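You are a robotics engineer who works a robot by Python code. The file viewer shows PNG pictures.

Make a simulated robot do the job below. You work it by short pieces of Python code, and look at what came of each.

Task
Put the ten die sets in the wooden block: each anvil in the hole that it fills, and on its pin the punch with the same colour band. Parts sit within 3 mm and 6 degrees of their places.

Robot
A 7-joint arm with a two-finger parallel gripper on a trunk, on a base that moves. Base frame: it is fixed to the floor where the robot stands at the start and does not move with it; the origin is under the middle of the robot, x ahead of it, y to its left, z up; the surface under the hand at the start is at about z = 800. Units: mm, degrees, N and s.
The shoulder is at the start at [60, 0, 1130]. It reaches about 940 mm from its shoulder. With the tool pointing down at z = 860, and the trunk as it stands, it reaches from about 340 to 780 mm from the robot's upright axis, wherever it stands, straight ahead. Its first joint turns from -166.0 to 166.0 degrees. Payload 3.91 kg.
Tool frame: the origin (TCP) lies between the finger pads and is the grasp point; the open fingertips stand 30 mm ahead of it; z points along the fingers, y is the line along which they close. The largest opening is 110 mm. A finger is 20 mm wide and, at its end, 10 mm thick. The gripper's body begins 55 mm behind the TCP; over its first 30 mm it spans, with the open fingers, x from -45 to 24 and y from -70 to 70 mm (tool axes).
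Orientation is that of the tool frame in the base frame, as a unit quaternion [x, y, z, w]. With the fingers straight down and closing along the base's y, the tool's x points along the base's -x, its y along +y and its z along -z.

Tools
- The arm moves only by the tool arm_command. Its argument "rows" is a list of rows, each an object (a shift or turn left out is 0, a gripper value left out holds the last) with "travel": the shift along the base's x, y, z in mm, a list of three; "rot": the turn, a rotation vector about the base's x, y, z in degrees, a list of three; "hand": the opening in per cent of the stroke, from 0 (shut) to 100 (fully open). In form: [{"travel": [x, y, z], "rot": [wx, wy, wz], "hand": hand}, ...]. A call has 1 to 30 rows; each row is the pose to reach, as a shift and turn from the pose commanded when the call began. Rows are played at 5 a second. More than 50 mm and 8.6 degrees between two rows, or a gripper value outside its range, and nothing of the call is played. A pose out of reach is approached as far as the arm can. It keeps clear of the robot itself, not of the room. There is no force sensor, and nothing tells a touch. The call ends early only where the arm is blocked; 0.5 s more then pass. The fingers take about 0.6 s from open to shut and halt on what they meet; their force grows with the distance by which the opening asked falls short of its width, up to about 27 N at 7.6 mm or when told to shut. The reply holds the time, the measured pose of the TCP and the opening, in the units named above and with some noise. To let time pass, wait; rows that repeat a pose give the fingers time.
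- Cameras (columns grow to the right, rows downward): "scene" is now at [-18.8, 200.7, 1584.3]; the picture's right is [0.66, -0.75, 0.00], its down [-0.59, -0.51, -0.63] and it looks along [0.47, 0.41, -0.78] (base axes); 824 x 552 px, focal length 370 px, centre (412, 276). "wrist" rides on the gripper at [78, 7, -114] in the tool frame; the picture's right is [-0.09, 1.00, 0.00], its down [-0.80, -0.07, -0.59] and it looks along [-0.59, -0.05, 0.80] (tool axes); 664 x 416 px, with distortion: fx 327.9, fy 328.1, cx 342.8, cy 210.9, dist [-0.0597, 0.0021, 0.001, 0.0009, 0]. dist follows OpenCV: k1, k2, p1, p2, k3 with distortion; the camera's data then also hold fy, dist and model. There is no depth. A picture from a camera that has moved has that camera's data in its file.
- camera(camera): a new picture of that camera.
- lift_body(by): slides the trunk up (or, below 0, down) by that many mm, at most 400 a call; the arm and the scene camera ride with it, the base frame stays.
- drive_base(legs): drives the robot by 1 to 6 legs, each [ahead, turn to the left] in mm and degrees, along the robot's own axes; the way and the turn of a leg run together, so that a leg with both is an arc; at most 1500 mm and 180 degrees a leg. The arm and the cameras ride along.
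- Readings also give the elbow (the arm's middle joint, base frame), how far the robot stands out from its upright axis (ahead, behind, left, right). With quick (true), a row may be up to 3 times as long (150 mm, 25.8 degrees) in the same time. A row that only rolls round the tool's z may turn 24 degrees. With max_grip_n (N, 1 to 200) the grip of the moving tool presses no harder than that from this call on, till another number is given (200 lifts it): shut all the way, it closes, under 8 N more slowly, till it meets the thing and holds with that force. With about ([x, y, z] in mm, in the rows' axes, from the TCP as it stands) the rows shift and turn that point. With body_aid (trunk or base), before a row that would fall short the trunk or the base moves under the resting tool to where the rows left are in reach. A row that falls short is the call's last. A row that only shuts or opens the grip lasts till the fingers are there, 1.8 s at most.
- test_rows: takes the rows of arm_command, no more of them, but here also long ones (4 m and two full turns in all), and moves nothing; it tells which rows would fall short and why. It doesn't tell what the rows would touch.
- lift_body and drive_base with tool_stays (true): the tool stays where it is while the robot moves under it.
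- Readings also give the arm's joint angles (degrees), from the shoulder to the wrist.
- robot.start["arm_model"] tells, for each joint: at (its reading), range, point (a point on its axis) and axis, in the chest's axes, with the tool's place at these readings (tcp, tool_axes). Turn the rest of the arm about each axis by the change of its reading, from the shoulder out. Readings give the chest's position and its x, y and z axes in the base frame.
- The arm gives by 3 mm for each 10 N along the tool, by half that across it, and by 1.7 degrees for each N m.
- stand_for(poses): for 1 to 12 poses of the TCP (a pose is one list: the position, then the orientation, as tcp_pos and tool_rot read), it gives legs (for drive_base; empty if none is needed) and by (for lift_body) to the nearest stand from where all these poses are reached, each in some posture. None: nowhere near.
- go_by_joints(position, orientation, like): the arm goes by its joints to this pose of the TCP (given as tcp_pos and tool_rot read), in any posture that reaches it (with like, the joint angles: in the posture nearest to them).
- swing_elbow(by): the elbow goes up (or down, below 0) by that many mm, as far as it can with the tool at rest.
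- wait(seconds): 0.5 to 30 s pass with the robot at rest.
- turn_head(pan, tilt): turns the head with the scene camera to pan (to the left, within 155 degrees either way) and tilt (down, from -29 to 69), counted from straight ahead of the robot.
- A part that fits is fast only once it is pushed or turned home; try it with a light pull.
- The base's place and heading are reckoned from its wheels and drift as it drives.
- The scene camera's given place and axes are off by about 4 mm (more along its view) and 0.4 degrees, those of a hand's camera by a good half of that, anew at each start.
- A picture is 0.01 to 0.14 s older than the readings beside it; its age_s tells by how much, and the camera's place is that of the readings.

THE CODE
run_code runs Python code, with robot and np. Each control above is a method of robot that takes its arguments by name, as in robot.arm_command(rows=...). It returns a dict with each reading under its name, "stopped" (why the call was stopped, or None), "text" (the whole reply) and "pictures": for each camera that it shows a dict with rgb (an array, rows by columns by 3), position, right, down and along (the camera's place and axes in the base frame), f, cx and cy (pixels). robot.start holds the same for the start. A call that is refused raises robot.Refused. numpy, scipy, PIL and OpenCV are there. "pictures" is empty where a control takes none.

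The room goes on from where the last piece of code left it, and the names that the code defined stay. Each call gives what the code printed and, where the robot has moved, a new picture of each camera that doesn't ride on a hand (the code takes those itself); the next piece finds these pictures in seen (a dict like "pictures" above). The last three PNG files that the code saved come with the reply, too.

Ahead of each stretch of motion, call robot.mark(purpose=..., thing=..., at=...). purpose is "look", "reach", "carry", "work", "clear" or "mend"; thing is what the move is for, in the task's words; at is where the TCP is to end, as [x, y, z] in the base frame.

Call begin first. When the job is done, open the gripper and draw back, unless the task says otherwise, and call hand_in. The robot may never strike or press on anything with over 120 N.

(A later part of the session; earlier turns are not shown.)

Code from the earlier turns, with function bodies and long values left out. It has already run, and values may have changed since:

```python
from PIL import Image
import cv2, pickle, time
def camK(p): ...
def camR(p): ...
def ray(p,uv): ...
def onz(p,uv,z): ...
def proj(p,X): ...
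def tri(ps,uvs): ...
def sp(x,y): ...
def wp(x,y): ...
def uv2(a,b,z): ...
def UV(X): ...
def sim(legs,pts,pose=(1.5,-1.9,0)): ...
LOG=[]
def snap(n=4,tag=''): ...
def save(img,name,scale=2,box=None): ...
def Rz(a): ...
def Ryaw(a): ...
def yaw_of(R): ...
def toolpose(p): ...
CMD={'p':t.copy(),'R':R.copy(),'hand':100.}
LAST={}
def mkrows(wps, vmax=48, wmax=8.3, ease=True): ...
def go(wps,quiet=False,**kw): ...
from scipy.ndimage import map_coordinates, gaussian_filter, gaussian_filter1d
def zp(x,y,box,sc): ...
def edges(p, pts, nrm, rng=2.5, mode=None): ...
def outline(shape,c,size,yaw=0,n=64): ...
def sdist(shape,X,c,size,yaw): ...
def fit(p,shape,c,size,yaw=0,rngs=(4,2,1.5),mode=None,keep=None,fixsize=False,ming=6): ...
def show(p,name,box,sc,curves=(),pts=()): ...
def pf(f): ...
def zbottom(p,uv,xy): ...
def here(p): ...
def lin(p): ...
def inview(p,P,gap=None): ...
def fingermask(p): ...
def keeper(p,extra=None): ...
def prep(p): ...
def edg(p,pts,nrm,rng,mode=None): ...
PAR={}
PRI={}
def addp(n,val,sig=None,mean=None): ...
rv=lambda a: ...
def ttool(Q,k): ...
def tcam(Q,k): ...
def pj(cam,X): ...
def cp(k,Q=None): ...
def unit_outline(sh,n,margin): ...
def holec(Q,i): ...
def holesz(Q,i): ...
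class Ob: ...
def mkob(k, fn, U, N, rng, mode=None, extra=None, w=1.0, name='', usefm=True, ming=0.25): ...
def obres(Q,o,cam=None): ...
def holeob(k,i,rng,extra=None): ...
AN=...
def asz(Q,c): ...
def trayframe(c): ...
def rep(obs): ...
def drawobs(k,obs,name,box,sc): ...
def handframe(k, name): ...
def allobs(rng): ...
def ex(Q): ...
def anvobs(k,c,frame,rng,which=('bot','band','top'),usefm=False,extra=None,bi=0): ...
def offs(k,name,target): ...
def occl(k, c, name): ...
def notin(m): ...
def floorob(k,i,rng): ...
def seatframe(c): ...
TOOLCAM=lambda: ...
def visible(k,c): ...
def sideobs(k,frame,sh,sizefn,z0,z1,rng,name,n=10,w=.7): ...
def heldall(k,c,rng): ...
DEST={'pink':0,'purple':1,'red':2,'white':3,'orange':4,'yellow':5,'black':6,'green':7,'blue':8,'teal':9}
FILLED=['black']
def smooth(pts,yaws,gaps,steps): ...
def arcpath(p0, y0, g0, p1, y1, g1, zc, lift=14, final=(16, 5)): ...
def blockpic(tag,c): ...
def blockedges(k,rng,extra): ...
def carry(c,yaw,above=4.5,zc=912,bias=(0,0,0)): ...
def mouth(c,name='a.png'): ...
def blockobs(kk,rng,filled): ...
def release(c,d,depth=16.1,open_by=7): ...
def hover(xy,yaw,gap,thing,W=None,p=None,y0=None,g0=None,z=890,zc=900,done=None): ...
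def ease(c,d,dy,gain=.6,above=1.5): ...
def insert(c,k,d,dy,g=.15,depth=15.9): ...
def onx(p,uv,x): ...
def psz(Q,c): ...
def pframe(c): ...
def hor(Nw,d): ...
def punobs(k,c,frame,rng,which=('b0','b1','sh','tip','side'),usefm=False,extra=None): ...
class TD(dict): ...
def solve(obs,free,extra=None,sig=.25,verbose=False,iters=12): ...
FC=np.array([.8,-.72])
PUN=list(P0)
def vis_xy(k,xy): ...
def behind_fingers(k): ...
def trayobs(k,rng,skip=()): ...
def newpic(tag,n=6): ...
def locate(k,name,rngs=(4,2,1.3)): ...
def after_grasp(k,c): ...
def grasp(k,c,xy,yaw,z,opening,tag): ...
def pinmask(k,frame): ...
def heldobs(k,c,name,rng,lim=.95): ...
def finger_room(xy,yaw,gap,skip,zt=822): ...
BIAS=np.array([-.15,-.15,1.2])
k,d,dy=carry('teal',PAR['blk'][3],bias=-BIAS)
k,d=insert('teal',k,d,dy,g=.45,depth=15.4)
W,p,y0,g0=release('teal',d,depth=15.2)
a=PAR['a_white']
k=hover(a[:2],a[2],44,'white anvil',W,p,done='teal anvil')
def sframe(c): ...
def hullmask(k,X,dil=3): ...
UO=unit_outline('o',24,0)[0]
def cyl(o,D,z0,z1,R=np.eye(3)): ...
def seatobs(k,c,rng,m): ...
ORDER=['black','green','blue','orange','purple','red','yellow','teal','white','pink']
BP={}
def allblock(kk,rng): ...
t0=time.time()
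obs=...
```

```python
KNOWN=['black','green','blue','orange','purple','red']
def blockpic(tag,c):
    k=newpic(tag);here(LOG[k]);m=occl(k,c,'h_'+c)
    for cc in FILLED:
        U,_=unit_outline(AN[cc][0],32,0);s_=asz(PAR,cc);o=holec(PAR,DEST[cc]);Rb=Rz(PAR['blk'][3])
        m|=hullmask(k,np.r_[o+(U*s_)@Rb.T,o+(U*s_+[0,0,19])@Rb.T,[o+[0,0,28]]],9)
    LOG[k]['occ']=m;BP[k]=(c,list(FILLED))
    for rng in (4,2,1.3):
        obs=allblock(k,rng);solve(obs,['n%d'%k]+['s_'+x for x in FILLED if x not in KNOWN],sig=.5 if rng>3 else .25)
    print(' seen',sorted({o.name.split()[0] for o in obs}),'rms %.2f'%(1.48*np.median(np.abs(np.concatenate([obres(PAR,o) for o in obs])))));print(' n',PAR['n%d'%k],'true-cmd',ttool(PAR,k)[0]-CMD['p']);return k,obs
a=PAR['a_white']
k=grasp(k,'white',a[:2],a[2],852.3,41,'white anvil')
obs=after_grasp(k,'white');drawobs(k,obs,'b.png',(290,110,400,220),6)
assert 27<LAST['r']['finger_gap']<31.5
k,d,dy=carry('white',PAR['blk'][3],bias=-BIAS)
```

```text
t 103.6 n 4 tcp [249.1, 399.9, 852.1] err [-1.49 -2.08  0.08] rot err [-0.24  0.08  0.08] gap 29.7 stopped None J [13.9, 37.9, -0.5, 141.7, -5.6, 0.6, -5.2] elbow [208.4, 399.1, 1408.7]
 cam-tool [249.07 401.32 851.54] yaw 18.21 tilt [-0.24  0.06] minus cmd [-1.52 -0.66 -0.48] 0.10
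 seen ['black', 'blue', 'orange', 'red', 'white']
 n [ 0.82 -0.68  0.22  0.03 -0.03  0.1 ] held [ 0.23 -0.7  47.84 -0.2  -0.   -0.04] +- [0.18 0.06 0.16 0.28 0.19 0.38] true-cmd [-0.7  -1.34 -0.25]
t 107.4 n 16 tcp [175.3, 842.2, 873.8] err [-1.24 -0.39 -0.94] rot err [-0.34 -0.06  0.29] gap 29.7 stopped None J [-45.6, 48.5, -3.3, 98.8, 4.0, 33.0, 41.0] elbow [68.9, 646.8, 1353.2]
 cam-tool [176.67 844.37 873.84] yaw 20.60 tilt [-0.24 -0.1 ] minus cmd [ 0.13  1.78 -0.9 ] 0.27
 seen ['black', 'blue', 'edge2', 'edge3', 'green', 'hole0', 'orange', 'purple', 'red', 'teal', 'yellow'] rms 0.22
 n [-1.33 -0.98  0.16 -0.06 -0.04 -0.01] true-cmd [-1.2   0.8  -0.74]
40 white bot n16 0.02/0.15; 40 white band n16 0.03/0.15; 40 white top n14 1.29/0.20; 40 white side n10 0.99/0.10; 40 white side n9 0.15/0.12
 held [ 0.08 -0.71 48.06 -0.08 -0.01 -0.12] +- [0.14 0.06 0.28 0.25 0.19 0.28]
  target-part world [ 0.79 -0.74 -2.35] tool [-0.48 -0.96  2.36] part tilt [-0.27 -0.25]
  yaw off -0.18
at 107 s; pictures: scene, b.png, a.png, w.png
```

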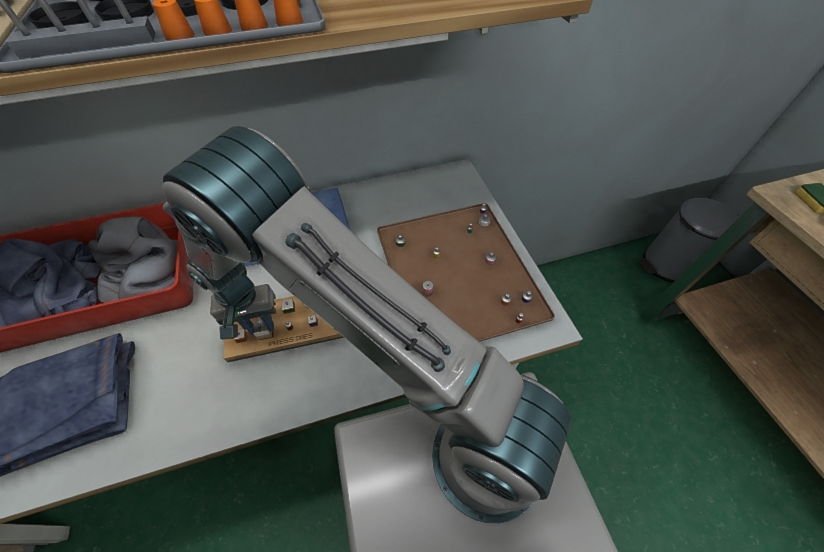

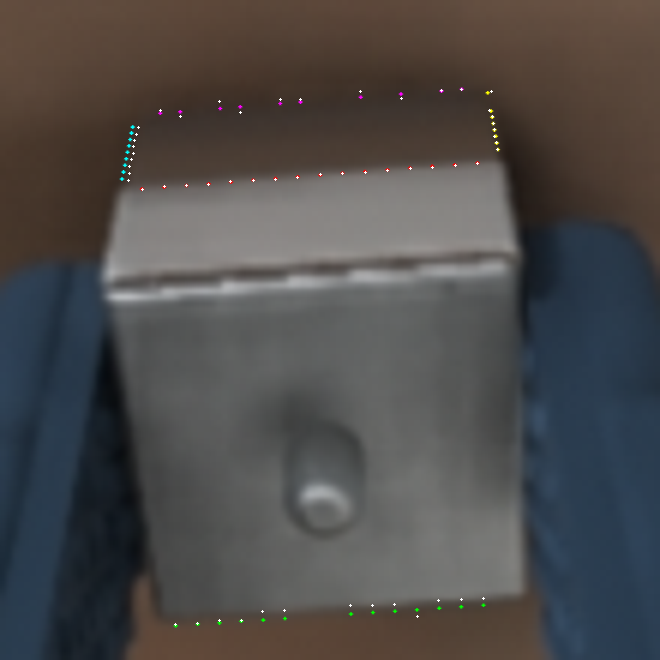

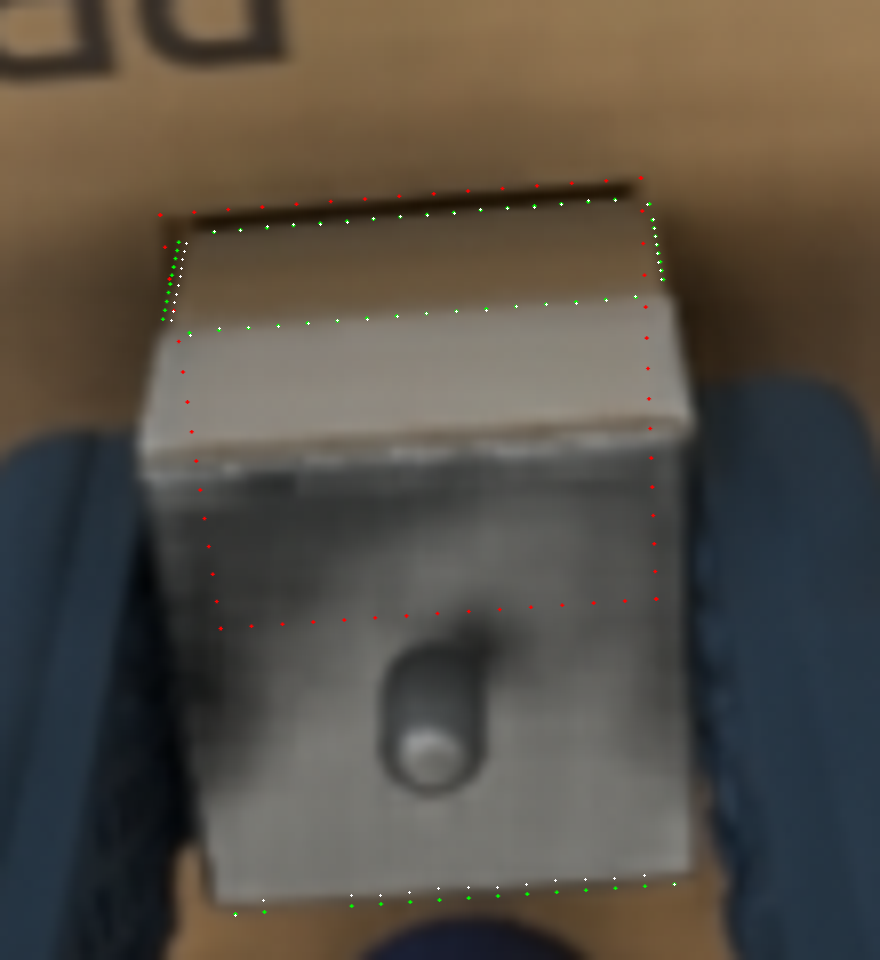

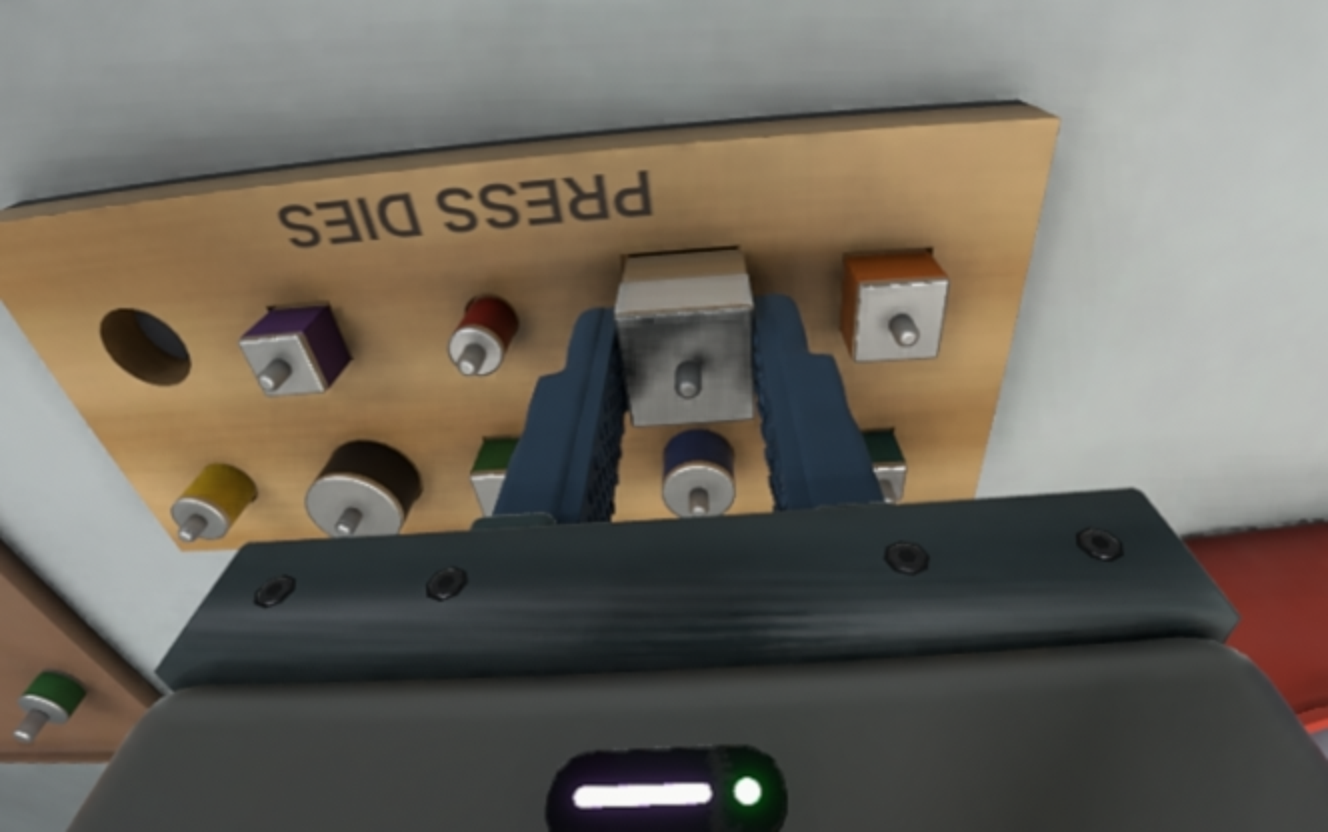

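```python
BIAS=np.array([-.2,0,.6])
k,d=insert('white',k,d,dy,g=.45,depth=15.6)
assert d[2]>13
W,p,y0,g0=release('white',d,depth=15.7)
a=PAR['a_pink'];print(finger_room(a[:2],20,40,'a_pink'))
k=hover(a[:2],20,40,'pink anvil',W,p,done='white anvil')
obs=locate(k,'a_pink')
a=PAR['a_pink'];assert np.linalg.norm(a[:2]-PRI['a_pink'][0][:2])<2
k=grasp(k,'pink',a[:2],20,852.5,37,'pink anvil')
obs=after_grasp(k,'pink');drawobs(k,obs,'b.png',(290,110,400,220),6)
assert 23<LAST['r']['finger_gap']<27.5
k,d,dy=carry('pink',35,bias=-BIAS)
```

```text
corr [ 0.24 -0.3  -3.09]
t 109.1 n 5 tcp [175.8, 840.8, 857.1] err [-0.98 -1.49  1.05] rot err [-0.32 -0.17  0.29] gap 29.7 stopped None J [-45.3, 50.5, -3.1, 98.7, 4.1, 31.1, 40.7] elbow [76.9, 652.7, 1343.5]
 cam-tool [176.5  842.02 856.87] yaw 20.67 tilt [-0.16 -0.18] minus cmd [-0.28 -0.27  0.82] 0.34
 seen ['black', 'edge2', 'edge3', 'hole0', 'orange', 'purple', 'red'] rms 0.18
 n [-0.32 -0.14 -0.6  -0.06 -0.01 -0.02] true-cmd [-0.6  -0.41  0.22]
  target-part world [-0.09  0.7  15.38] tool [ -0.19   0.61 -15.38] part tilt [-0.19 -0.3 ]
41 white band n16 0.18/0.14; 41 white top n16 1.46/0.15
[(np.float64(83.8), 'p_black'), (np.float64(92.7), 'p_yellow')]
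t 113.0 n 14 tcp [342.9, 484.3, 891.7] err [ 1.26 -3.03  1.7 ] rot err [-0.02  0.11  0.39] gap 39.1 stopped None J [4.4, 36.5, -0.1, 123.4, 0.2, 20.2, -3.3] elbow [193.9, 439.2, 1414.2]
 cam-tool [341.84 486.44 891.45] yaw 20.29 tilt [0.09 0.22] minus cmd [ 0.21 -0.9   1.45] 0.29
 seen ['orange', 'pink']
42 pink bot n23 0.04/0.18; 42 pink band n19 0.06/0.08; 42 pink top n35 0.04/0.10; 42 pink b0 n18 -0.01/0.11; 42 pink b1 n18 -0.95/0.21; 42 pink sh n19 -0.08/0.23; 42 pink tip n24 -0.23/0.10
 n [ 0.69 -0.93  0.72 -0.03  0.02  0.01] a_pink [340.98 486.32  -4.82] true-cmd [ 0.89 -1.83  2.17]
t 114.3 n 4 tcp [341.2, 486.5, 853.7] err [-0.11 -1.86  2.29] rot err [0.   0.   0.39] gap 25.0 stopped None J [4.1, 42.3, -0.1, 122.6, 0.3, 15.1, -3.1] elbow [219.5, 448.0, 1382.2]
 cam-tool [340.95 486.86 852.03] yaw 20.21 tilt [0.11 0.08] minus cmd [-0.36 -1.5   0.62] 0.21
 seen ['pink']
 n [ 0.    0.    1.28 -0.   -0.   -0.  ] held [-0.14 -0.68 49.41  0.   -0.01 -0.46] +- [0.19 0.05 0.36 0.01 0.17 0.33] true-cmd [-0.36 -1.5   1.9 ]
t 117.0 n 11 tcp [231.6, 688.0, 878.6] err [-0.82 -2.19  1.69] rot err [-0.29 -0.21 -0.09] gap 25.0 stopped None J [-27.3, 39.8, 0.2, 119.5, -1.2, 20.6, 15.3] elbow [125.3, 566.1, 1398.4]
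 cam-tool [230.83 689.04 878.62] yaw 34.89 tilt [-0.16 -0.2 ] minus cmd [-1.59 -1.14  1.71] -0.11
 seen ['edge2', 'hole0', 'purple', 'red', 'white', 'yellow'] rms 0.30
 n [ 0.96  0.18  0.1   0.02 -0.03 -0.06] true-cmd [-0.63 -0.96  1.82]
44 pink bot n23 0.30/0.28; 44 pink band n22 0.02/0.13; 44 pink top n25 0.34/0.22; 44 pink side n10 -0.49/0.27; 44 pink side n8 0.08/0.31
 held [-0.36 -0.7  49.78  0.    0.03 -0.75] +- [0.15 0.05 0.25 0.01 0.17 0.3 ]
  target-part world [ 0.03  0.97 -5.35] tool [-0.57  0.8   5.35] part tilt [ 0.31 -0.83]
  yaw off -14.51
at 117 s; pictures: scene, b.png, a.png, w.png
```

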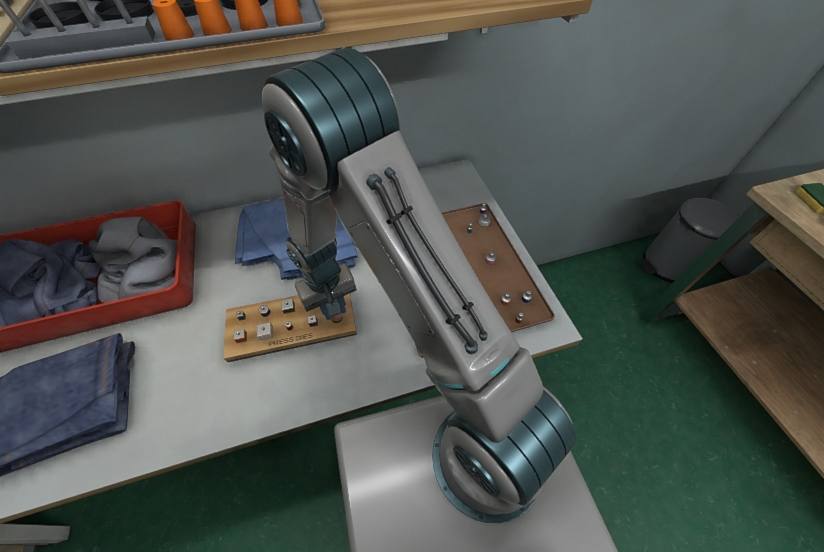

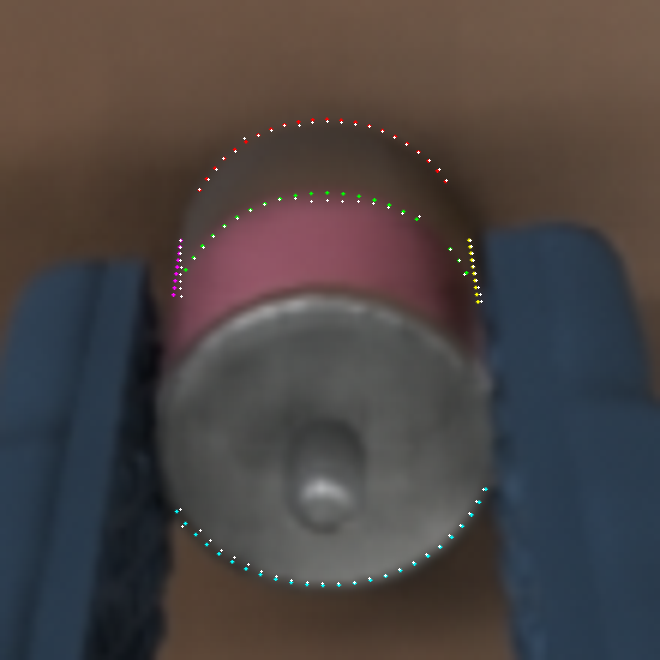

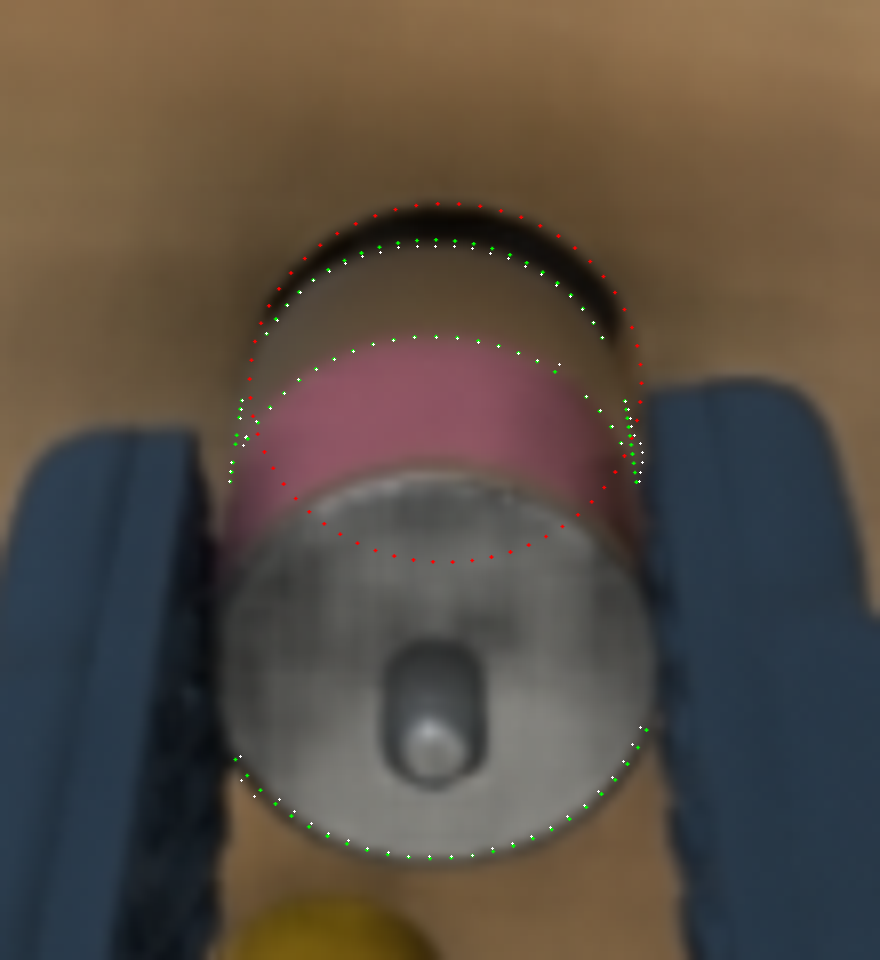

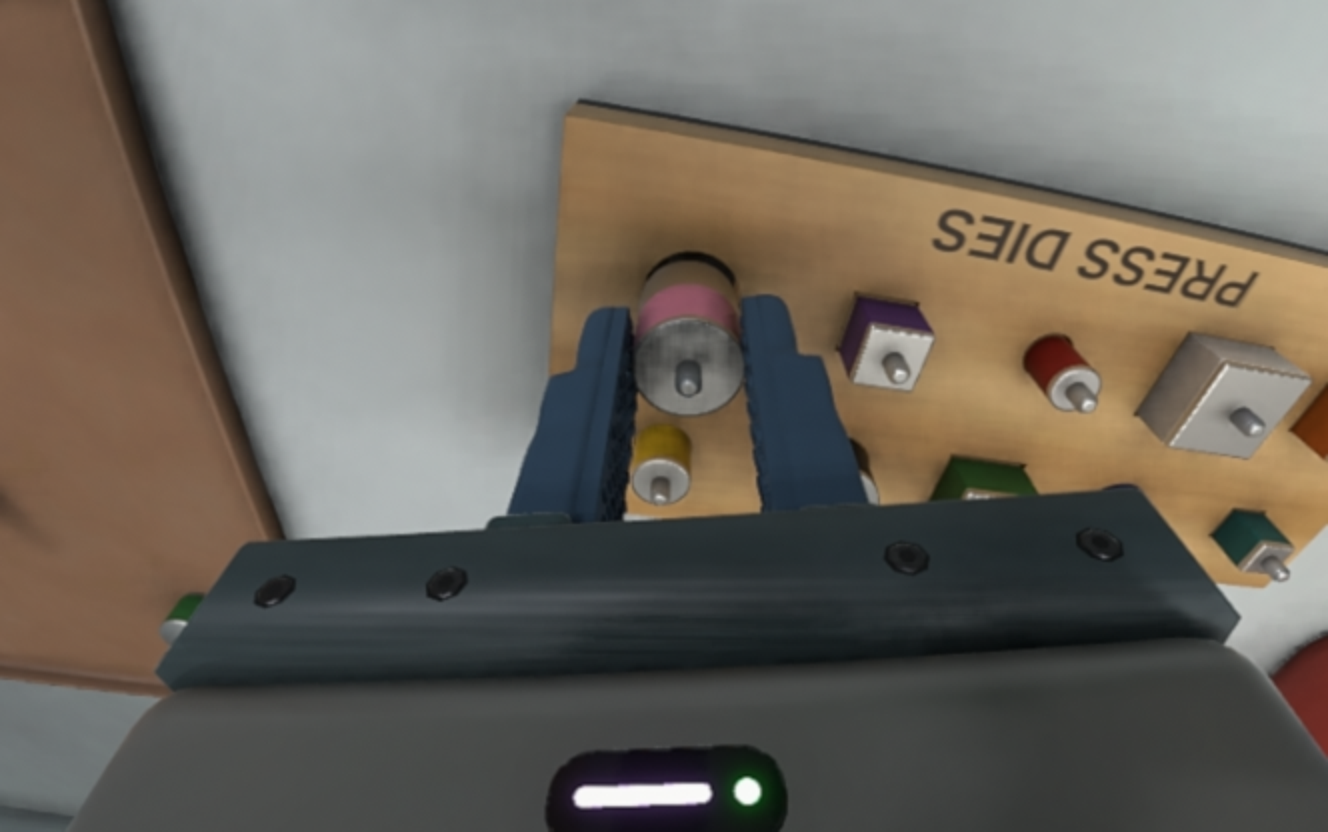

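```python
PAR['h_pink'][0]=-.35;PAR['h_pink'][2]=49.5;PAR['h_pink'][5]=-.3
d=offs(k,'h_pink',holec(PAR,0))
k,d=insert('pink',k,d,dy,g=.45,depth=15.8)
assert d[2]>13
# tray rim from the stored pictures
print('rim corner front-left',tri([cp(38),cp(0)],[wp(1072,48),wp(236,240)]))
print('rim corner front-right',tri([cp(38),cp(34),cp(1)],[wp(18,272),wp(333,462),wp(116,40)]))
zr=812
C=[onz(cp(38),wp(*q),zr) for q in[(1000,47),(100,248),(30,310),(215,555),(1080,110),(1030,470)]]+[onz(cp(26),wp(*q),zr) for q in[(10,255),(185,480),(280,492),(1020,349),(1068,290),(1092,20)]]
print(np.array(C))
```

```text
target-part world [ 0.04  0.98 -5.63] tool [-0.59  0.8   5.63] part tilt [ 0.05 -0.46]
 corr [-0.19  0.45 -4.96]
t 118.3 n 5 tcp [231.8, 688.2, 856.8] err [-0.43 -2.44  0.65] rot err [-0.29 -0.21 -0.09] gap 25.0 stopped None J [-27.4, 42.8, 0.1, 118.9, -1.2, 18.3, 15.4] elbow [135.9, 580.1, 1384.3]
 cam-tool [231.6  689.98 855.92] yaw 34.87 tilt [-0.18 -0.12] minus cmd [-0.63 -0.66 -0.23] -0.13
 seen ['edge2', 'purple', 'red', 'white'] rms 0.25
 n [ 0.62  0.42  0.65  0.05  0.02 -0.01] true-cmd [-0.01 -0.24  0.43]
  target-part world [-0.28 -0.2  16.52] tool [  0.34  -0.05 -16.52] part tilt [ 0.07 -0.33]
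45 pink band n22 0.00/0.44; 45 pink top n25 0.93/0.14
rim corner front-left (array([167.42, 483.72, 810.01]), [np.float64(0.20083434994105767), np.float64(0.2008343499411117)])
rim corner front-right (array([302.2 , 181.5 , 810.63]), [np.float64(0.7118238545161666), np.float64(1.1186722654016767), np.float64(0.9208547043381258)])
[[172.22 463.9  812.  ]
 [285.58 215.02 812.  ]
 [314.92 182.51 812.  ]
 [427.77 226.68 812.  ]
 [180.48 492.9  812.  ]
 [299.66 546.35 812.  ]
 [566.75 301.03 812.  ]
 [658.51 337.35 812.  ]
 [657.36 376.45 812.  ]
 [542.2  637.32 812.  ]
 [519.04 642.72 812.  ]
 [447.62 611.66 812.  ]]
at 118 s; pictures: scene, a.png
```

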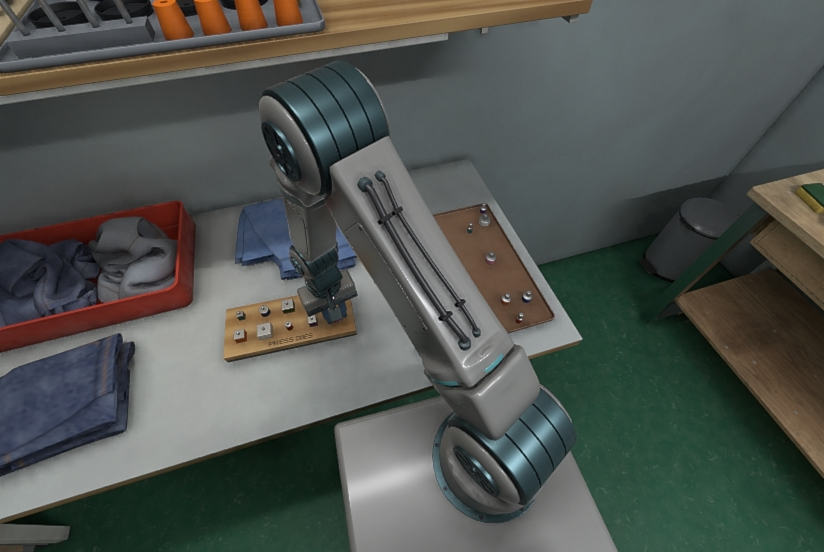

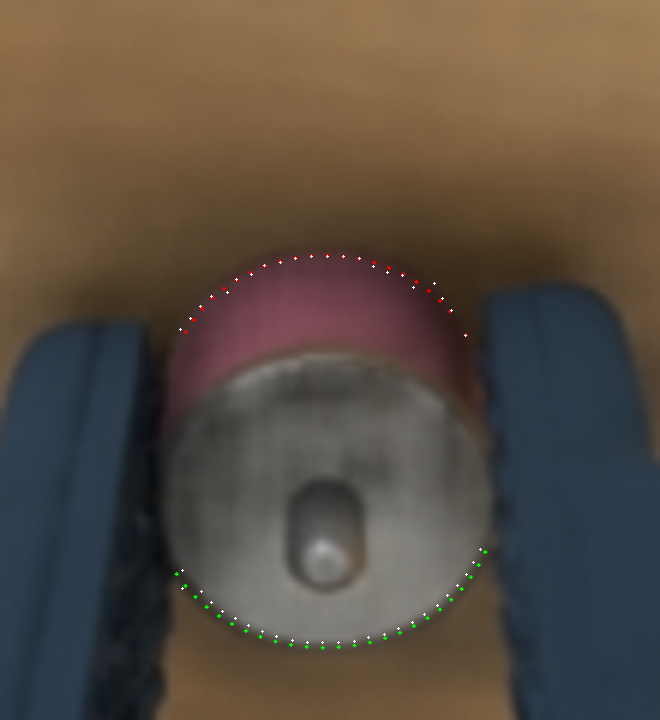

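```python
Cc=np.array(C)[:,:2];ctr=np.array([420,410.]);RIM=[]
for ids in((0,1),(2,3,6,7),(4,5,10,11),(8,9)):
    P_=Cc[list(ids)];m_=P_.mean(0);_,_,vt=np.linalg.svd(P_-m_);n_=vt[1]*np.sign(vt[1]@(ctr-m_));RIM.append((m_,n_))
def room(c,yaw,gap,present):
    xy=PAR['p_'+c];out=[]
    for x in present:
        if x==c: continue
        q=np.abs((PAR['p_'+x]-xy)@Rz(yaw)[:2,:2]);out.append((np.hypot(max(0,q[0]-10),max(0,q[1]-gap/2-10))-psz(PAR,x)/2,x))
    F=np.array([[a,b] for a in(-10,10) for b in(-gap/2-10,gap/2+10)])@Rz(yaw)[:2,:2].T+xy
    out.append((min(((F-m_)@n_).min() for m_,n_ in RIM)-5,'rim'))
    return min(out)
for c in PUN:
    print(c,PAR['p_'+c],' '.join('%d:%.0f%s'%(y,*[(a,b[:2]) for a,b in [room(c,y,psz(PAR,c)+10,PUN)]][0]) for y in range(-60,81,10)))
for rng in (2.5,1.5):
    obs=[o for kk in BP for o in allblock(kk,rng)]
    solve(obs,['seat','sbev','bed']+['s_'+c for c in FILLED]+['n%d'%kk for kk in BP],sig=.25)
print(PAR['seat'],PAR['sbev'],PAR['bed'])
for c in FILLED: print(c,(PAR['s_'+c][:2]-holec(PAR,DEST[c])[:2])@Rz(PAR['blk'][3])[:2,:2],PAR['s_'+c][2]-PAR['blk'][3],[o.k for o in obs if o.name==c+' top1'])
ims=[]
for kk,c in [(32,'black'),(32,'purple'),(36,'red'),(36,'blue'),(36,'orange'),(40,'yellow'),(44,'yellow'),(44,'white'),(44,'teal'),(40,'teal')]:
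    o=sframe(c)(PAR)[0];a=pj(tcam(PAR,kk),o+[0,0,4])[0]
    x0=int(np.clip(a[0]-22,0,620));y0=int(np.clip(a[1]-22,0,372))
    ims.append(show(cp(kk),None,(x0,y0,x0+44,y0+44),8,[o+UO*6,o+UO*3.6+[0,0,8]]))
Image.fromarray(np.vstack([np.hstack(ims[:5]),np.hstack(ims[5:])])).save('a.png')
```

```text
green [492.38 575.87] -60:33ri -50:28ri -40:24ri -30:21ri -20:19ri -10:17ri 0:16ri 10:16ri 20:17ri 30:17ri 40:16ri 50:16ri 60:17ri 70:19ri 80:22ri
pink [460.61 330.93] -60:58ri -50:54ri -40:50ri -30:47ri -20:44ri -10:42ri 0:41ri 10:41ri 20:42ri 30:42ri 40:41ri 50:41ri 60:42ri 70:44ri 80:47ri
yellow [461.97 474.04] -60:69gr -50:68gr -40:67gr -30:68gr -20:69gr -10:69gr 0:67gr 10:67gr 20:68gr 30:70gr 40:73gr 50:76gr 60:80gr 70:83gr 80:83gr
teal [558.31 388.24] -60:29wh -50:30wh -40:30wh -30:28wh -20:25wh -10:21wh 0:18wh 10:17wh 20:16wh 30:17wh 40:18wh 50:18wh 60:17wh 70:16wh 80:17wh
white [596.69 348.49] -60:-4pu -50:-1pu -40:4pu -30:4ri -20:1ri -10:-1ri 0:-2ri 10:-2ri 20:-1ri 30:-1ri 40:-2ri 50:-2ri 60:-1ri 70:0pu 80:-4pu
purple [632.44 355.68] -60:-4wh -50:-4wh -40:-1wh -30:-1ri -20:-3ri -10:-4ri 0:-5ri 10:-5ri 20:-4ri 30:-4ri 40:-5ri 50:-5ri 60:-4ri 70:-4wh 80:-5wh
orange [336.81 293.86] -60:26re -50:25re -40:22bl -30:19bl -20:16bl -10:14bl 0:14bl 10:16bl 20:16bl 30:14bl 40:14bl 50:16bl 60:19bl 70:23bl 80:27re
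blue [350.12 242.58] -60:25ri -50:21ri -40:17ri -30:14ri -20:12ri -10:10ri 0:9ri 10:9ri 20:10ri 30:10ri 40:9ri 50:9ri 60:10ri 70:12ri 80:14ri
red [286.29 264.08] -60:-7ri -50:-8ri -40:-8ri -30:-8ri -20:-7ri -10:-5ri 0:-2ri 10:1ri 20:4ri 30:4ri 40:0ri 50:-3ri 60:-5ri 70:-7ri 80:-8ri
black [230.08 473.36] -60:20ri -50:15ri -40:11ri -30:7ri -20:5ri -10:3ri 0:2ri 10:2ri 20:3ri 30:2ri 40:2ri 50:2ri 60:3ri 70:5ri 80:8ri
[17.48  8.5 ] [1.24 1.22] [ 68.75  59.04 146.   146.04]
black [-0.21 -0.33] 2.0621371277229628e-10 [11, 12, 15, 16, 17, 20, 21, 24, 25, 28, 29, 32, 33, 36, 37, 40, 41]
green [ 0.31 -0.52] 0.4966709245163763 [15, 16, 17, 20, 21, 24, 25, 28, 29, 32, 33, 36, 37, 40]
blue [-0.72 -0.16] -8.328271405844134e-11 [20, 21, 24, 25, 28, 32, 33, 36, 37, 40]
orange [ 0.56 -0.31] 0.3614341423590588 [24, 28, 29, 36, 37, 40, 41]
purple [0.45 0.47] 0.7029424497861356 [28, 29, 32, 33, 36, 40, 41, 44, 45]
red [0.34 0.1 ] -3.409184046176961e-11 [32, 33, 36, 37, 40, 41, 44, 45]
yellow [-0.73 -0.06] 8.689937658346025e-12 [40, 41, 44]
teal [ 0.24 -0.35] -0.13112251349632587 [40]
white [-0.33 -0.28] 0.5971656130913878 [44, 45]
at 118 s; pictures: a.png
```

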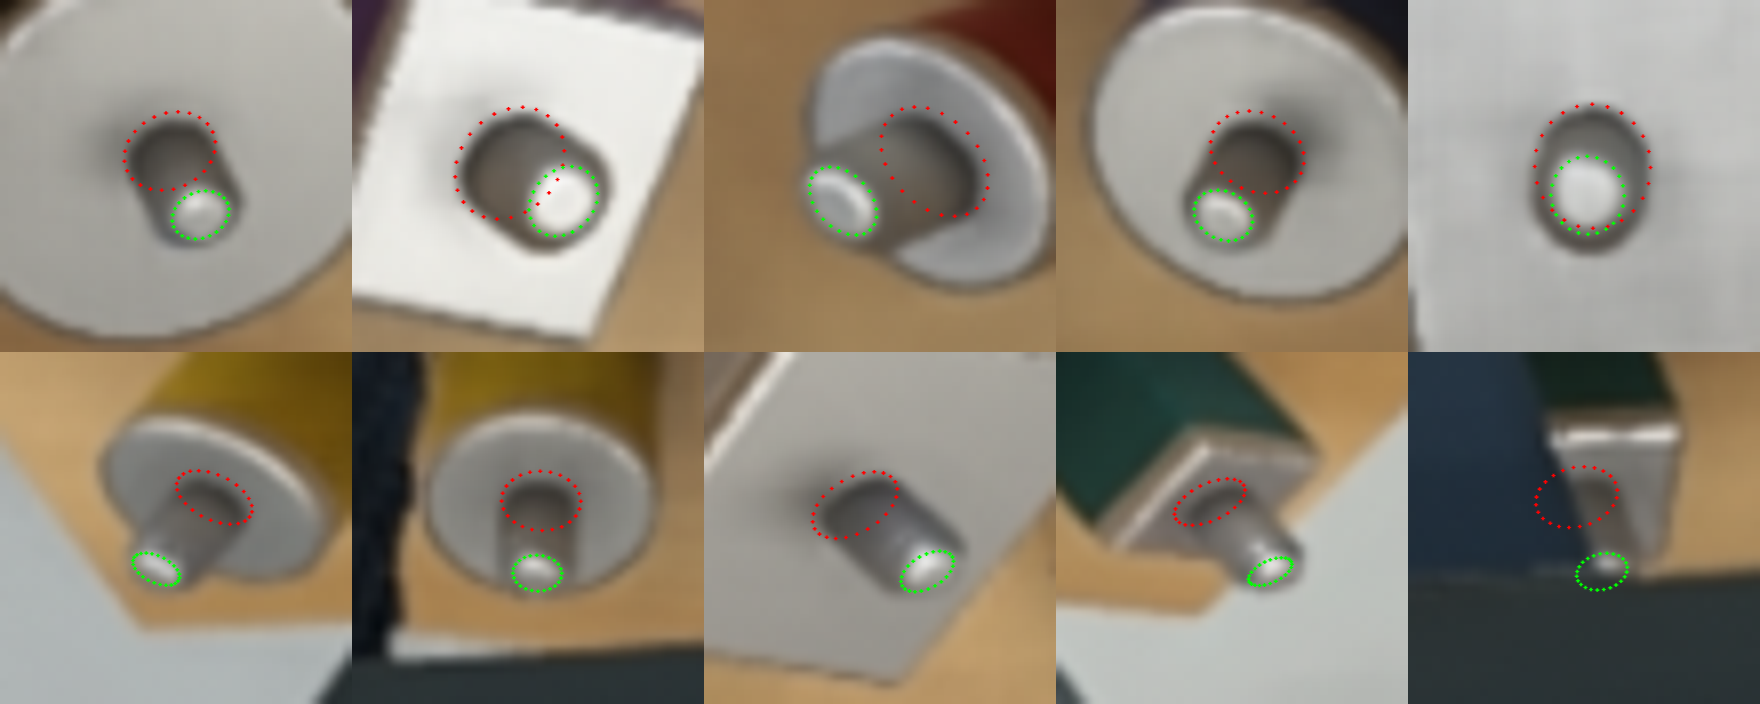

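```python
PAR['seat'][1]=8.3
W,p,y0,g0=release('pink',np.array([0,0,16.]),depth=15.7)
def phover(c,yaw,gap,W,p,done,zc=900):
    hv=np.r_[PAR['p_'+c]-(Ryaw(yaw)@np.r_[FC,0])[:2],882]
    robot.mark(purpose='clear',thing=done,at=[float(x) for x in p+[0,0,35]]);go(W,quiet=True)
    robot.mark(purpose='reach',thing=c+' punch',at=[float(hv[0]),float(hv[1]),839.])
    go(arcpath(CMD['p'],yaw_of(CMD['R']),CMD['hand']*1.1,hv,yaw,gap,zc,final=(22,6)))
    k=newpic(c+'-punch hover',4);here(LOG[k]);save(LOG[k]['rgb'],'w.png');obs=locate(k,'p_'+c);drawobs(k,obs,'b.png',(290,100,400,210),6);return k
k=phover('green',22,40,W,p,'pink anvil')
```

```text
t 122.1 n 11 tcp [491.9, 575.9, 882.4] err [-0.95 -0.94  0.4 ] rot err [-0.23 -0.04  0.15] gap 40.1 stopped None J [-0.1, 53.1, -0.5, 86.3, 0.5, 40.6, -1.1] elbow [250.7, 482.3, 1328.1]
 cam-tool [491.73 576.69 881.53] yaw 22.18 tilt [-0.06 -0.04] minus cmd [-1.12 -0.15 -0.47] 0.18
 seen ['green', 'purple', 'teal', 'yellow']
46 green b0 n17 -0.04/0.09; 46 green b1 n17 0.23/0.36; 46 green sh n21 0.12/0.09; 46 green tip n25 -0.45/0.26
 n [ 0.13  0.21  0.13  0.01  0.01 -0.01] p_green [492.64 575.9 ] true-cmd [-0.99  0.06 -0.34]
at 122 s; pictures: scene, w.png, b.png
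```

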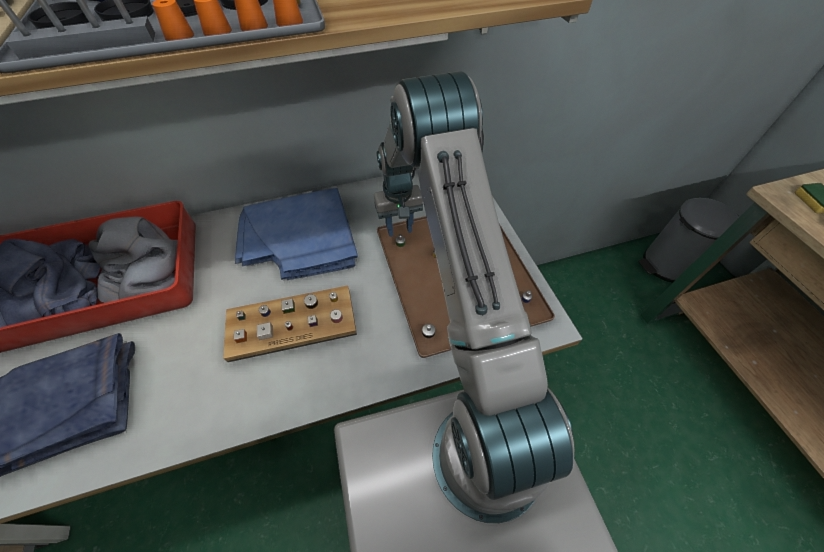

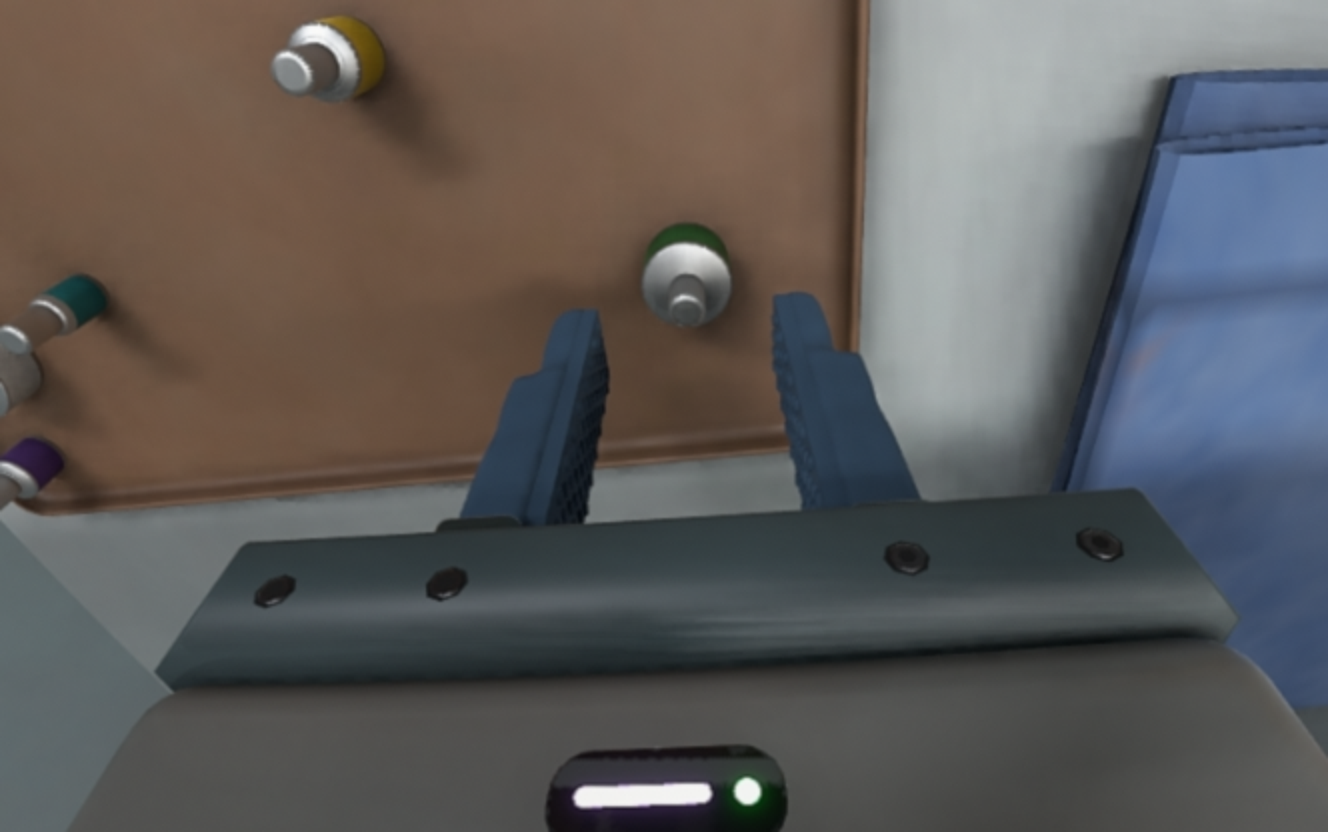

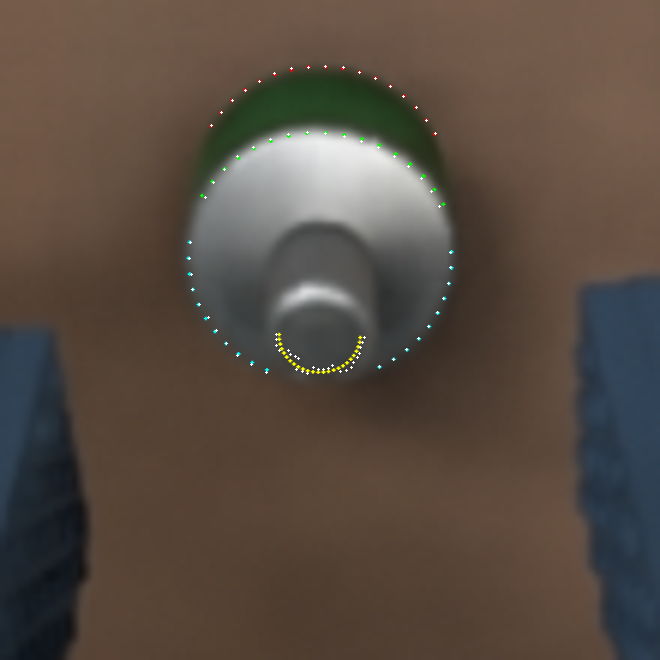

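```python
def pheld(k,c,rng):
    fr=handframe(k,'hp_'+c)
    return punobs(k,c,fr,rng,which=('b0','b1','sh','tip'),extra=lambda a,X,Nw,d:np.abs(Nw@prep(LOG[k])['tool'][1][:,1])<.9)
def pgrasp(k,c,yaw,gap,z=838.5):
    k=grasp(k,c,PAR['p_'+c],yaw,z,gap,c+' punch');LOG[k]['tag']=c+'-punch grasp'
    PUN.remove(c);nm='hp_'+c
    addp(nm,[FC[0],FC[1],CMD['p'][2]+.6-PAR['tray'][0],0,0,0],[3,.07,3,.01,.2,.3]);zc=CMD['p'][2]+.6
    for rng in (4,2,1.3):
        obs=trayobs(k,rng)+pheld(k,c,rng)
        SD=solve(obs,['n%d'%k,nm],lambda Q:[(handframe(k,nm)(Q)[0][2]-Q['tray'][0])/.1,(ttool(Q,k)[0][2]-zc)/.8],sig=.5 if rng>3 else .25)
    print(' seen',sorted({o.name.split()[0] for o in obs}));rep([o for o in obs if o.name.split()[0]==c]);print(' n',PAR['n%d'%k],'held',PAR[nm],'+-',SD[nm],'true-cmd',ttool(PAR,k)[0]-CMD['p'])
    m,sg=PRI[nm];m=m.copy();sg=sg.copy();m[2]=PAR[nm][2];sg[2]=.3;PRI[nm]=(m,sg)
    drawobs(k,obs,'b.png',(290,120,400,230),7);return k
k=pgrasp(k,'green',22,37)
```

```text
t 123.5 n 4 tcp [492.1, 576.4, 838.9] err [-1.49 -0.9   0.61] rot err [-0.23 -0.04  0.15] gap 25.2 stopped None J [-0.2, 58.0, -0.5, 84.7, 0.5, 37.3, -1.0] elbow [264.6, 489.8, 1298.8]
 cam-tool [493.4  577.69 838.47] yaw 22.19 tilt [ 0.08 -0.03] minus cmd [-0.18  0.39  0.18] 0.19
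 seen ['green', 'yellow']
47 green b0 n16 -0.00/0.24; 47 green b1 n16 -0.16/0.62; 47 green sh n9 -0.16/0.19; 47 green tip n16 -0.70/0.74
 n [-0.88 -0.08 -0.19  0.    0.01 -0.03] held [ 0.14 -0.72 34.32 -0.    0.02  0.07] +- [0.2  0.06 0.35 0.01 0.19 0.26] true-cmd [-1.07  0.31 -0.  ]
at 124 s; pictures: scene, b.png
```

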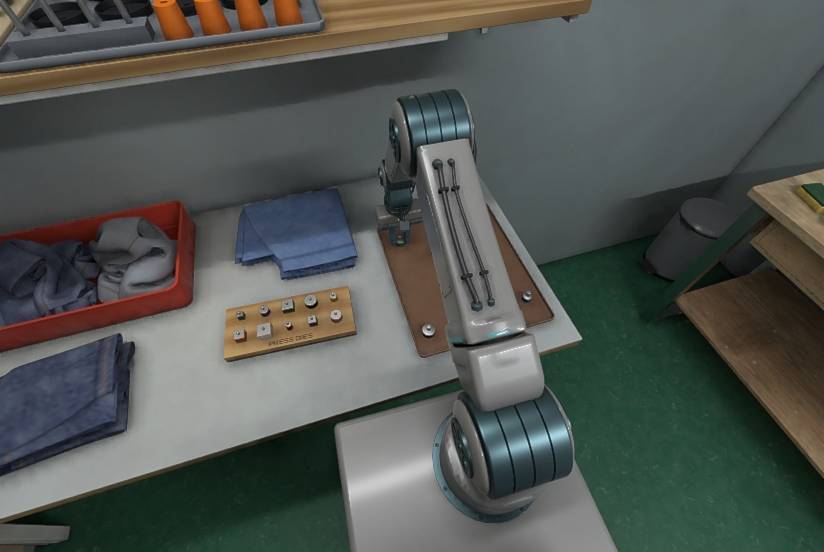

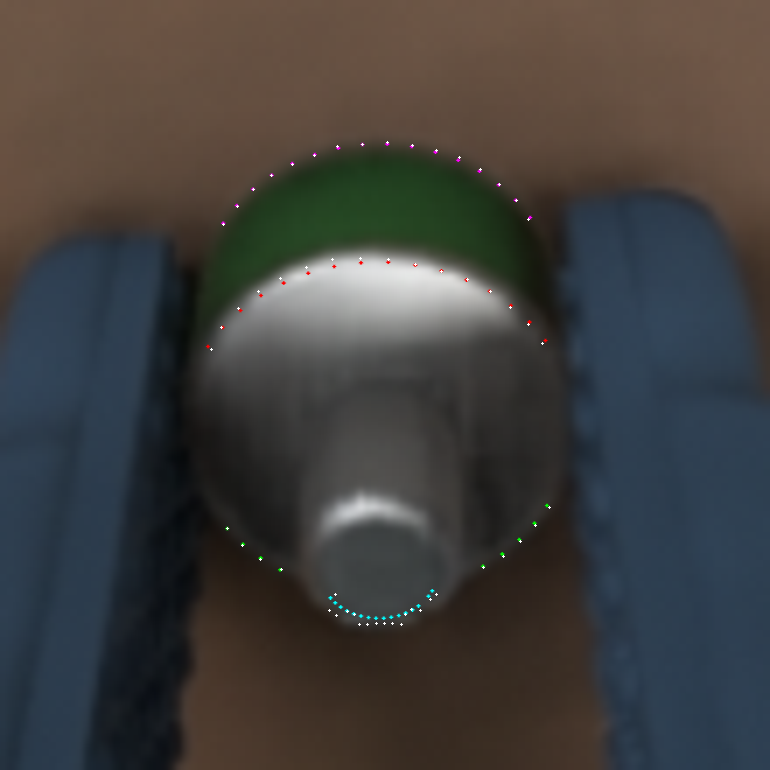

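```python
# lettering of the block as extra landmarks
def textmodel(kk):
    p=cp(kk);g=gaussian_filter(lin(LOG[kk])['rgb'].mean(2),.7);gy,gx=np.gradient(g)
    E=cv2.Canny(np.clip(LOG[kk]['rgb'].mean(2),0,255).astype(np.uint8),40,90);ys,xs=np.nonzero(E);px=np.c_[xs,ys].astype(float)
    B=(onz(p,px,PAR['blk'][2])-PAR['blk'][:3])@Rz(PAR['blk'][3]);m=(B[:,0]>-64)&(B[:,0]<-46)&(np.abs(B[:,1])<62)
    px=px[m][::3];n=np.c_[gx[ys,xs],gy[ys,xs]][m][::3];n/=np.linalg.norm(n,axis=1,keepdims=True)
    e,gg=edg(LOG[kk],px,n,1,(.7,.6,.3));ok=gg>1;e=e[ok];n=n[ok]
    tb=lambda q:(onz(p,q,PAR['blk'][2])-PAR['blk'][:3])@Rz(PAR['blk'][3])
    U=tb(e);T=tb(e+.2*np.c_[-n[:,1],n[:,0]])-U;N=np.c_[T[:,1],-T[:,0],0*T[:,0]];N/=np.linalg.norm(N,axis=1,keepdims=True);N*=np.sign(np.sum(N*(tb(e+.2*n)-U),1))[:,None]
    return U,N
TU,TN=textmodel(24);print(len(TU))
def textob(k,rng,m): return mkob(k,lambda Q,U:Q['blk'][:3]+U@Rz(Q['blk'][3]).T,TU,TN,min(rng,2),(.7,.6,.3),notin(m),w=.4,name='text',usefm=False,ming=.8)
rep([textob(kk,1.5,np.zeros((416,664),bool)) for kk in(20,24,28,32,40,44)])
PLACED=[];KNOWN=['black','green','blue','orange','purple','red','yellow','white']
def qframe(c): return lambda Q:(np.r_[Q['q_'+c],Q['blk'][2]+Q['seat'][0]],np.eye(3))
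def pblockobs(k,rng,c,placed,held=True):
    m=behind_fingers(k)
    if held: o,R=handframe(k,'hp_'+c)(PAR);m|=hullmask(k,cyl(o,psz(PAR,c),0,20,R),7)|hullmask(k,cyl(o,10,20,33,R),7)
    pm={x:hullmask(k,cyl(sframe(x)(PAR)[0],psz(PAR,x)+1,0,20),5)|hullmask(k,cyl(sframe(x)(PAR)[0],11,20,33),5) for x in placed}
    mp=m.copy()
    for x in placed: mp|=pm[x]
    ma=mp.copy()
    for x in FILLED:
        U,_=unit_outline(AN[x][0],32,0);o=holec(PAR,DEST[x]);Rb=Rz(PAR['blk'][3]);s_=asz(PAR,x)
        ma|=hullmask(k,np.r_[o+(U*s_)@Rb.T,o+(U*s_+[0,0,19])@Rb.T,[o+[0,0,28]]],9)
    obs=blockedges(k,rng,notin(ma))+[textob(k,rng,ma)]
    for x in FILLED:
        if x not in placed: obs+=seatobs(k,x,rng,mp)
    for x in placed:
        mm=m.copy()
        for y in placed:
            if y!=x and np.linalg.norm(PAR['s_'+y][:2]-tcam(PAR,k)[0][:2])<np.linalg.norm(PAR['s_'+x][:2]-tcam(PAR,k)[0][:2]): mm|=pm[y]
        obs+=punobs(k,x,qframe(x),rng,which=('b1','sh','tip'),extra=notin(mm))
    return [o for o in obs if o is not None]
PP={}
def pblockpic(tag,c,held=True):
    k=newpic(tag);here(LOG[k]);PP[k]=(c,list(PLACED),held)
    for rng in (4,2,1.3):
        obs=pblockobs(k,rng,c,PLACED,held);SD=solve(obs,['n%d'%k]+['s_'+x for x in FILLED if x not in KNOWN and x not in PLACED]+['q_'+x for x in PLACED],sig=.5 if rng>3 else .25)
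    print(' seen',sorted({o.name.split()[0] for o in obs}),'rms %.2f'%(1.48*np.median(np.abs(np.concatenate([obres(PAR,o) for o in obs])))));print(' n',PAR['n%d'%k],'+-',SD['n%d'%k][:3],'true-cmd',ttool(PAR,k)[0]-CMD['p']);return k,obs
def pmouth(c):
    k,obs=pblockpic(c+'-punch mouth',c);nm='hp_'+c
    for rng in (2.5,1.3):
        ob=pheld(k,c,rng);SD=solve(ob,[nm])
    rep(ob);print(' held',PAR[nm],'+-',SD[nm]);d=offs(k,nm,sframe(c)(PAR)[0])
    o,R=sframe(c)(PAR);U,_=unit_outline(AN[c][0],60,0)
    show(cp(k),'a.png',(290,110,400,230),7,[o+(U*asz(PAR,c))@R.T,np.concatenate([o.fn(PAR,o.U) for o in ob])],np.concatenate([o.e for o in ob]))
    save(LOG[k]['rgb'],'w.png');return k,d
def pcarry(c,yaw,above=4.,zc=920):
    h=PAR['hp_'+c];T=sframe(c)(PAR)[0];tg=T+[0,0,8.3+above]-Ryaw(yaw)@h[:3]-BIAS
    robot.mark(purpose='carry',thing=c+' punch',at=[float(x) for x in tg-[0,0,above+8.3]])
    go(arcpath(CMD['p'],yaw_of(CMD['R']),0,tg,yaw,0,zc))
    return pmouth(c)
k,d=pcarry('green',35,zc=905)
```

```text
363
20 text n363 -0.02/0.61; 24 text n363 0.00/0.00; 28 text n363 -0.01/0.14; 32 text n227 0.14/0.61; 40 text n363 -0.05/0.48; 44 text n363 -0.02/0.45
t 126.5 n 13 tcp [245.8, 809.7, 888.4] err [-0.44 -0.4   1.3 ] rot err [0.15 0.29 0.17] gap 25.2 stopped None J [-33.7, 47.5, 1.2, 97.7, -1.1, 34.9, 21.9] elbow [120.7, 614.4, 1358.9]
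 cam-tool [246.93 810.81 888.23] yaw 35.03 tilt [0.14 0.31] minus cmd [0.69 0.71 1.13] 0.03
 seen ['black', 'blue', 'edge1', 'edge2', 'edge3', 'green', 'orange', 'pink', 'purple', 'red', 'teal', 'white', 'yellow'] rms 0.22
 n [-0.36 -0.01 -0.36  0.02 -0.06  0.  ] +- [0.06 0.06 0.05] true-cmd [0.32 0.7  0.77]
48 green b0 n16 0.25/0.15; 48 green b1 n13 -0.50/0.46; 48 green sh n9 0.56/0.21; 48 green tip n16 -0.13/0.33
 held [-0.47 -0.72 34.36 -0.    0.   -0.05] +- [0.19 0.06 0.27 0.01 0.18 0.25]
  target-part world [ -0.88  -1.14 -12.43] tool [ 1.35 -0.49 12.43] part tilt [0.19 0.21]
at 127 s; pictures: scene, a.png, w.png
```

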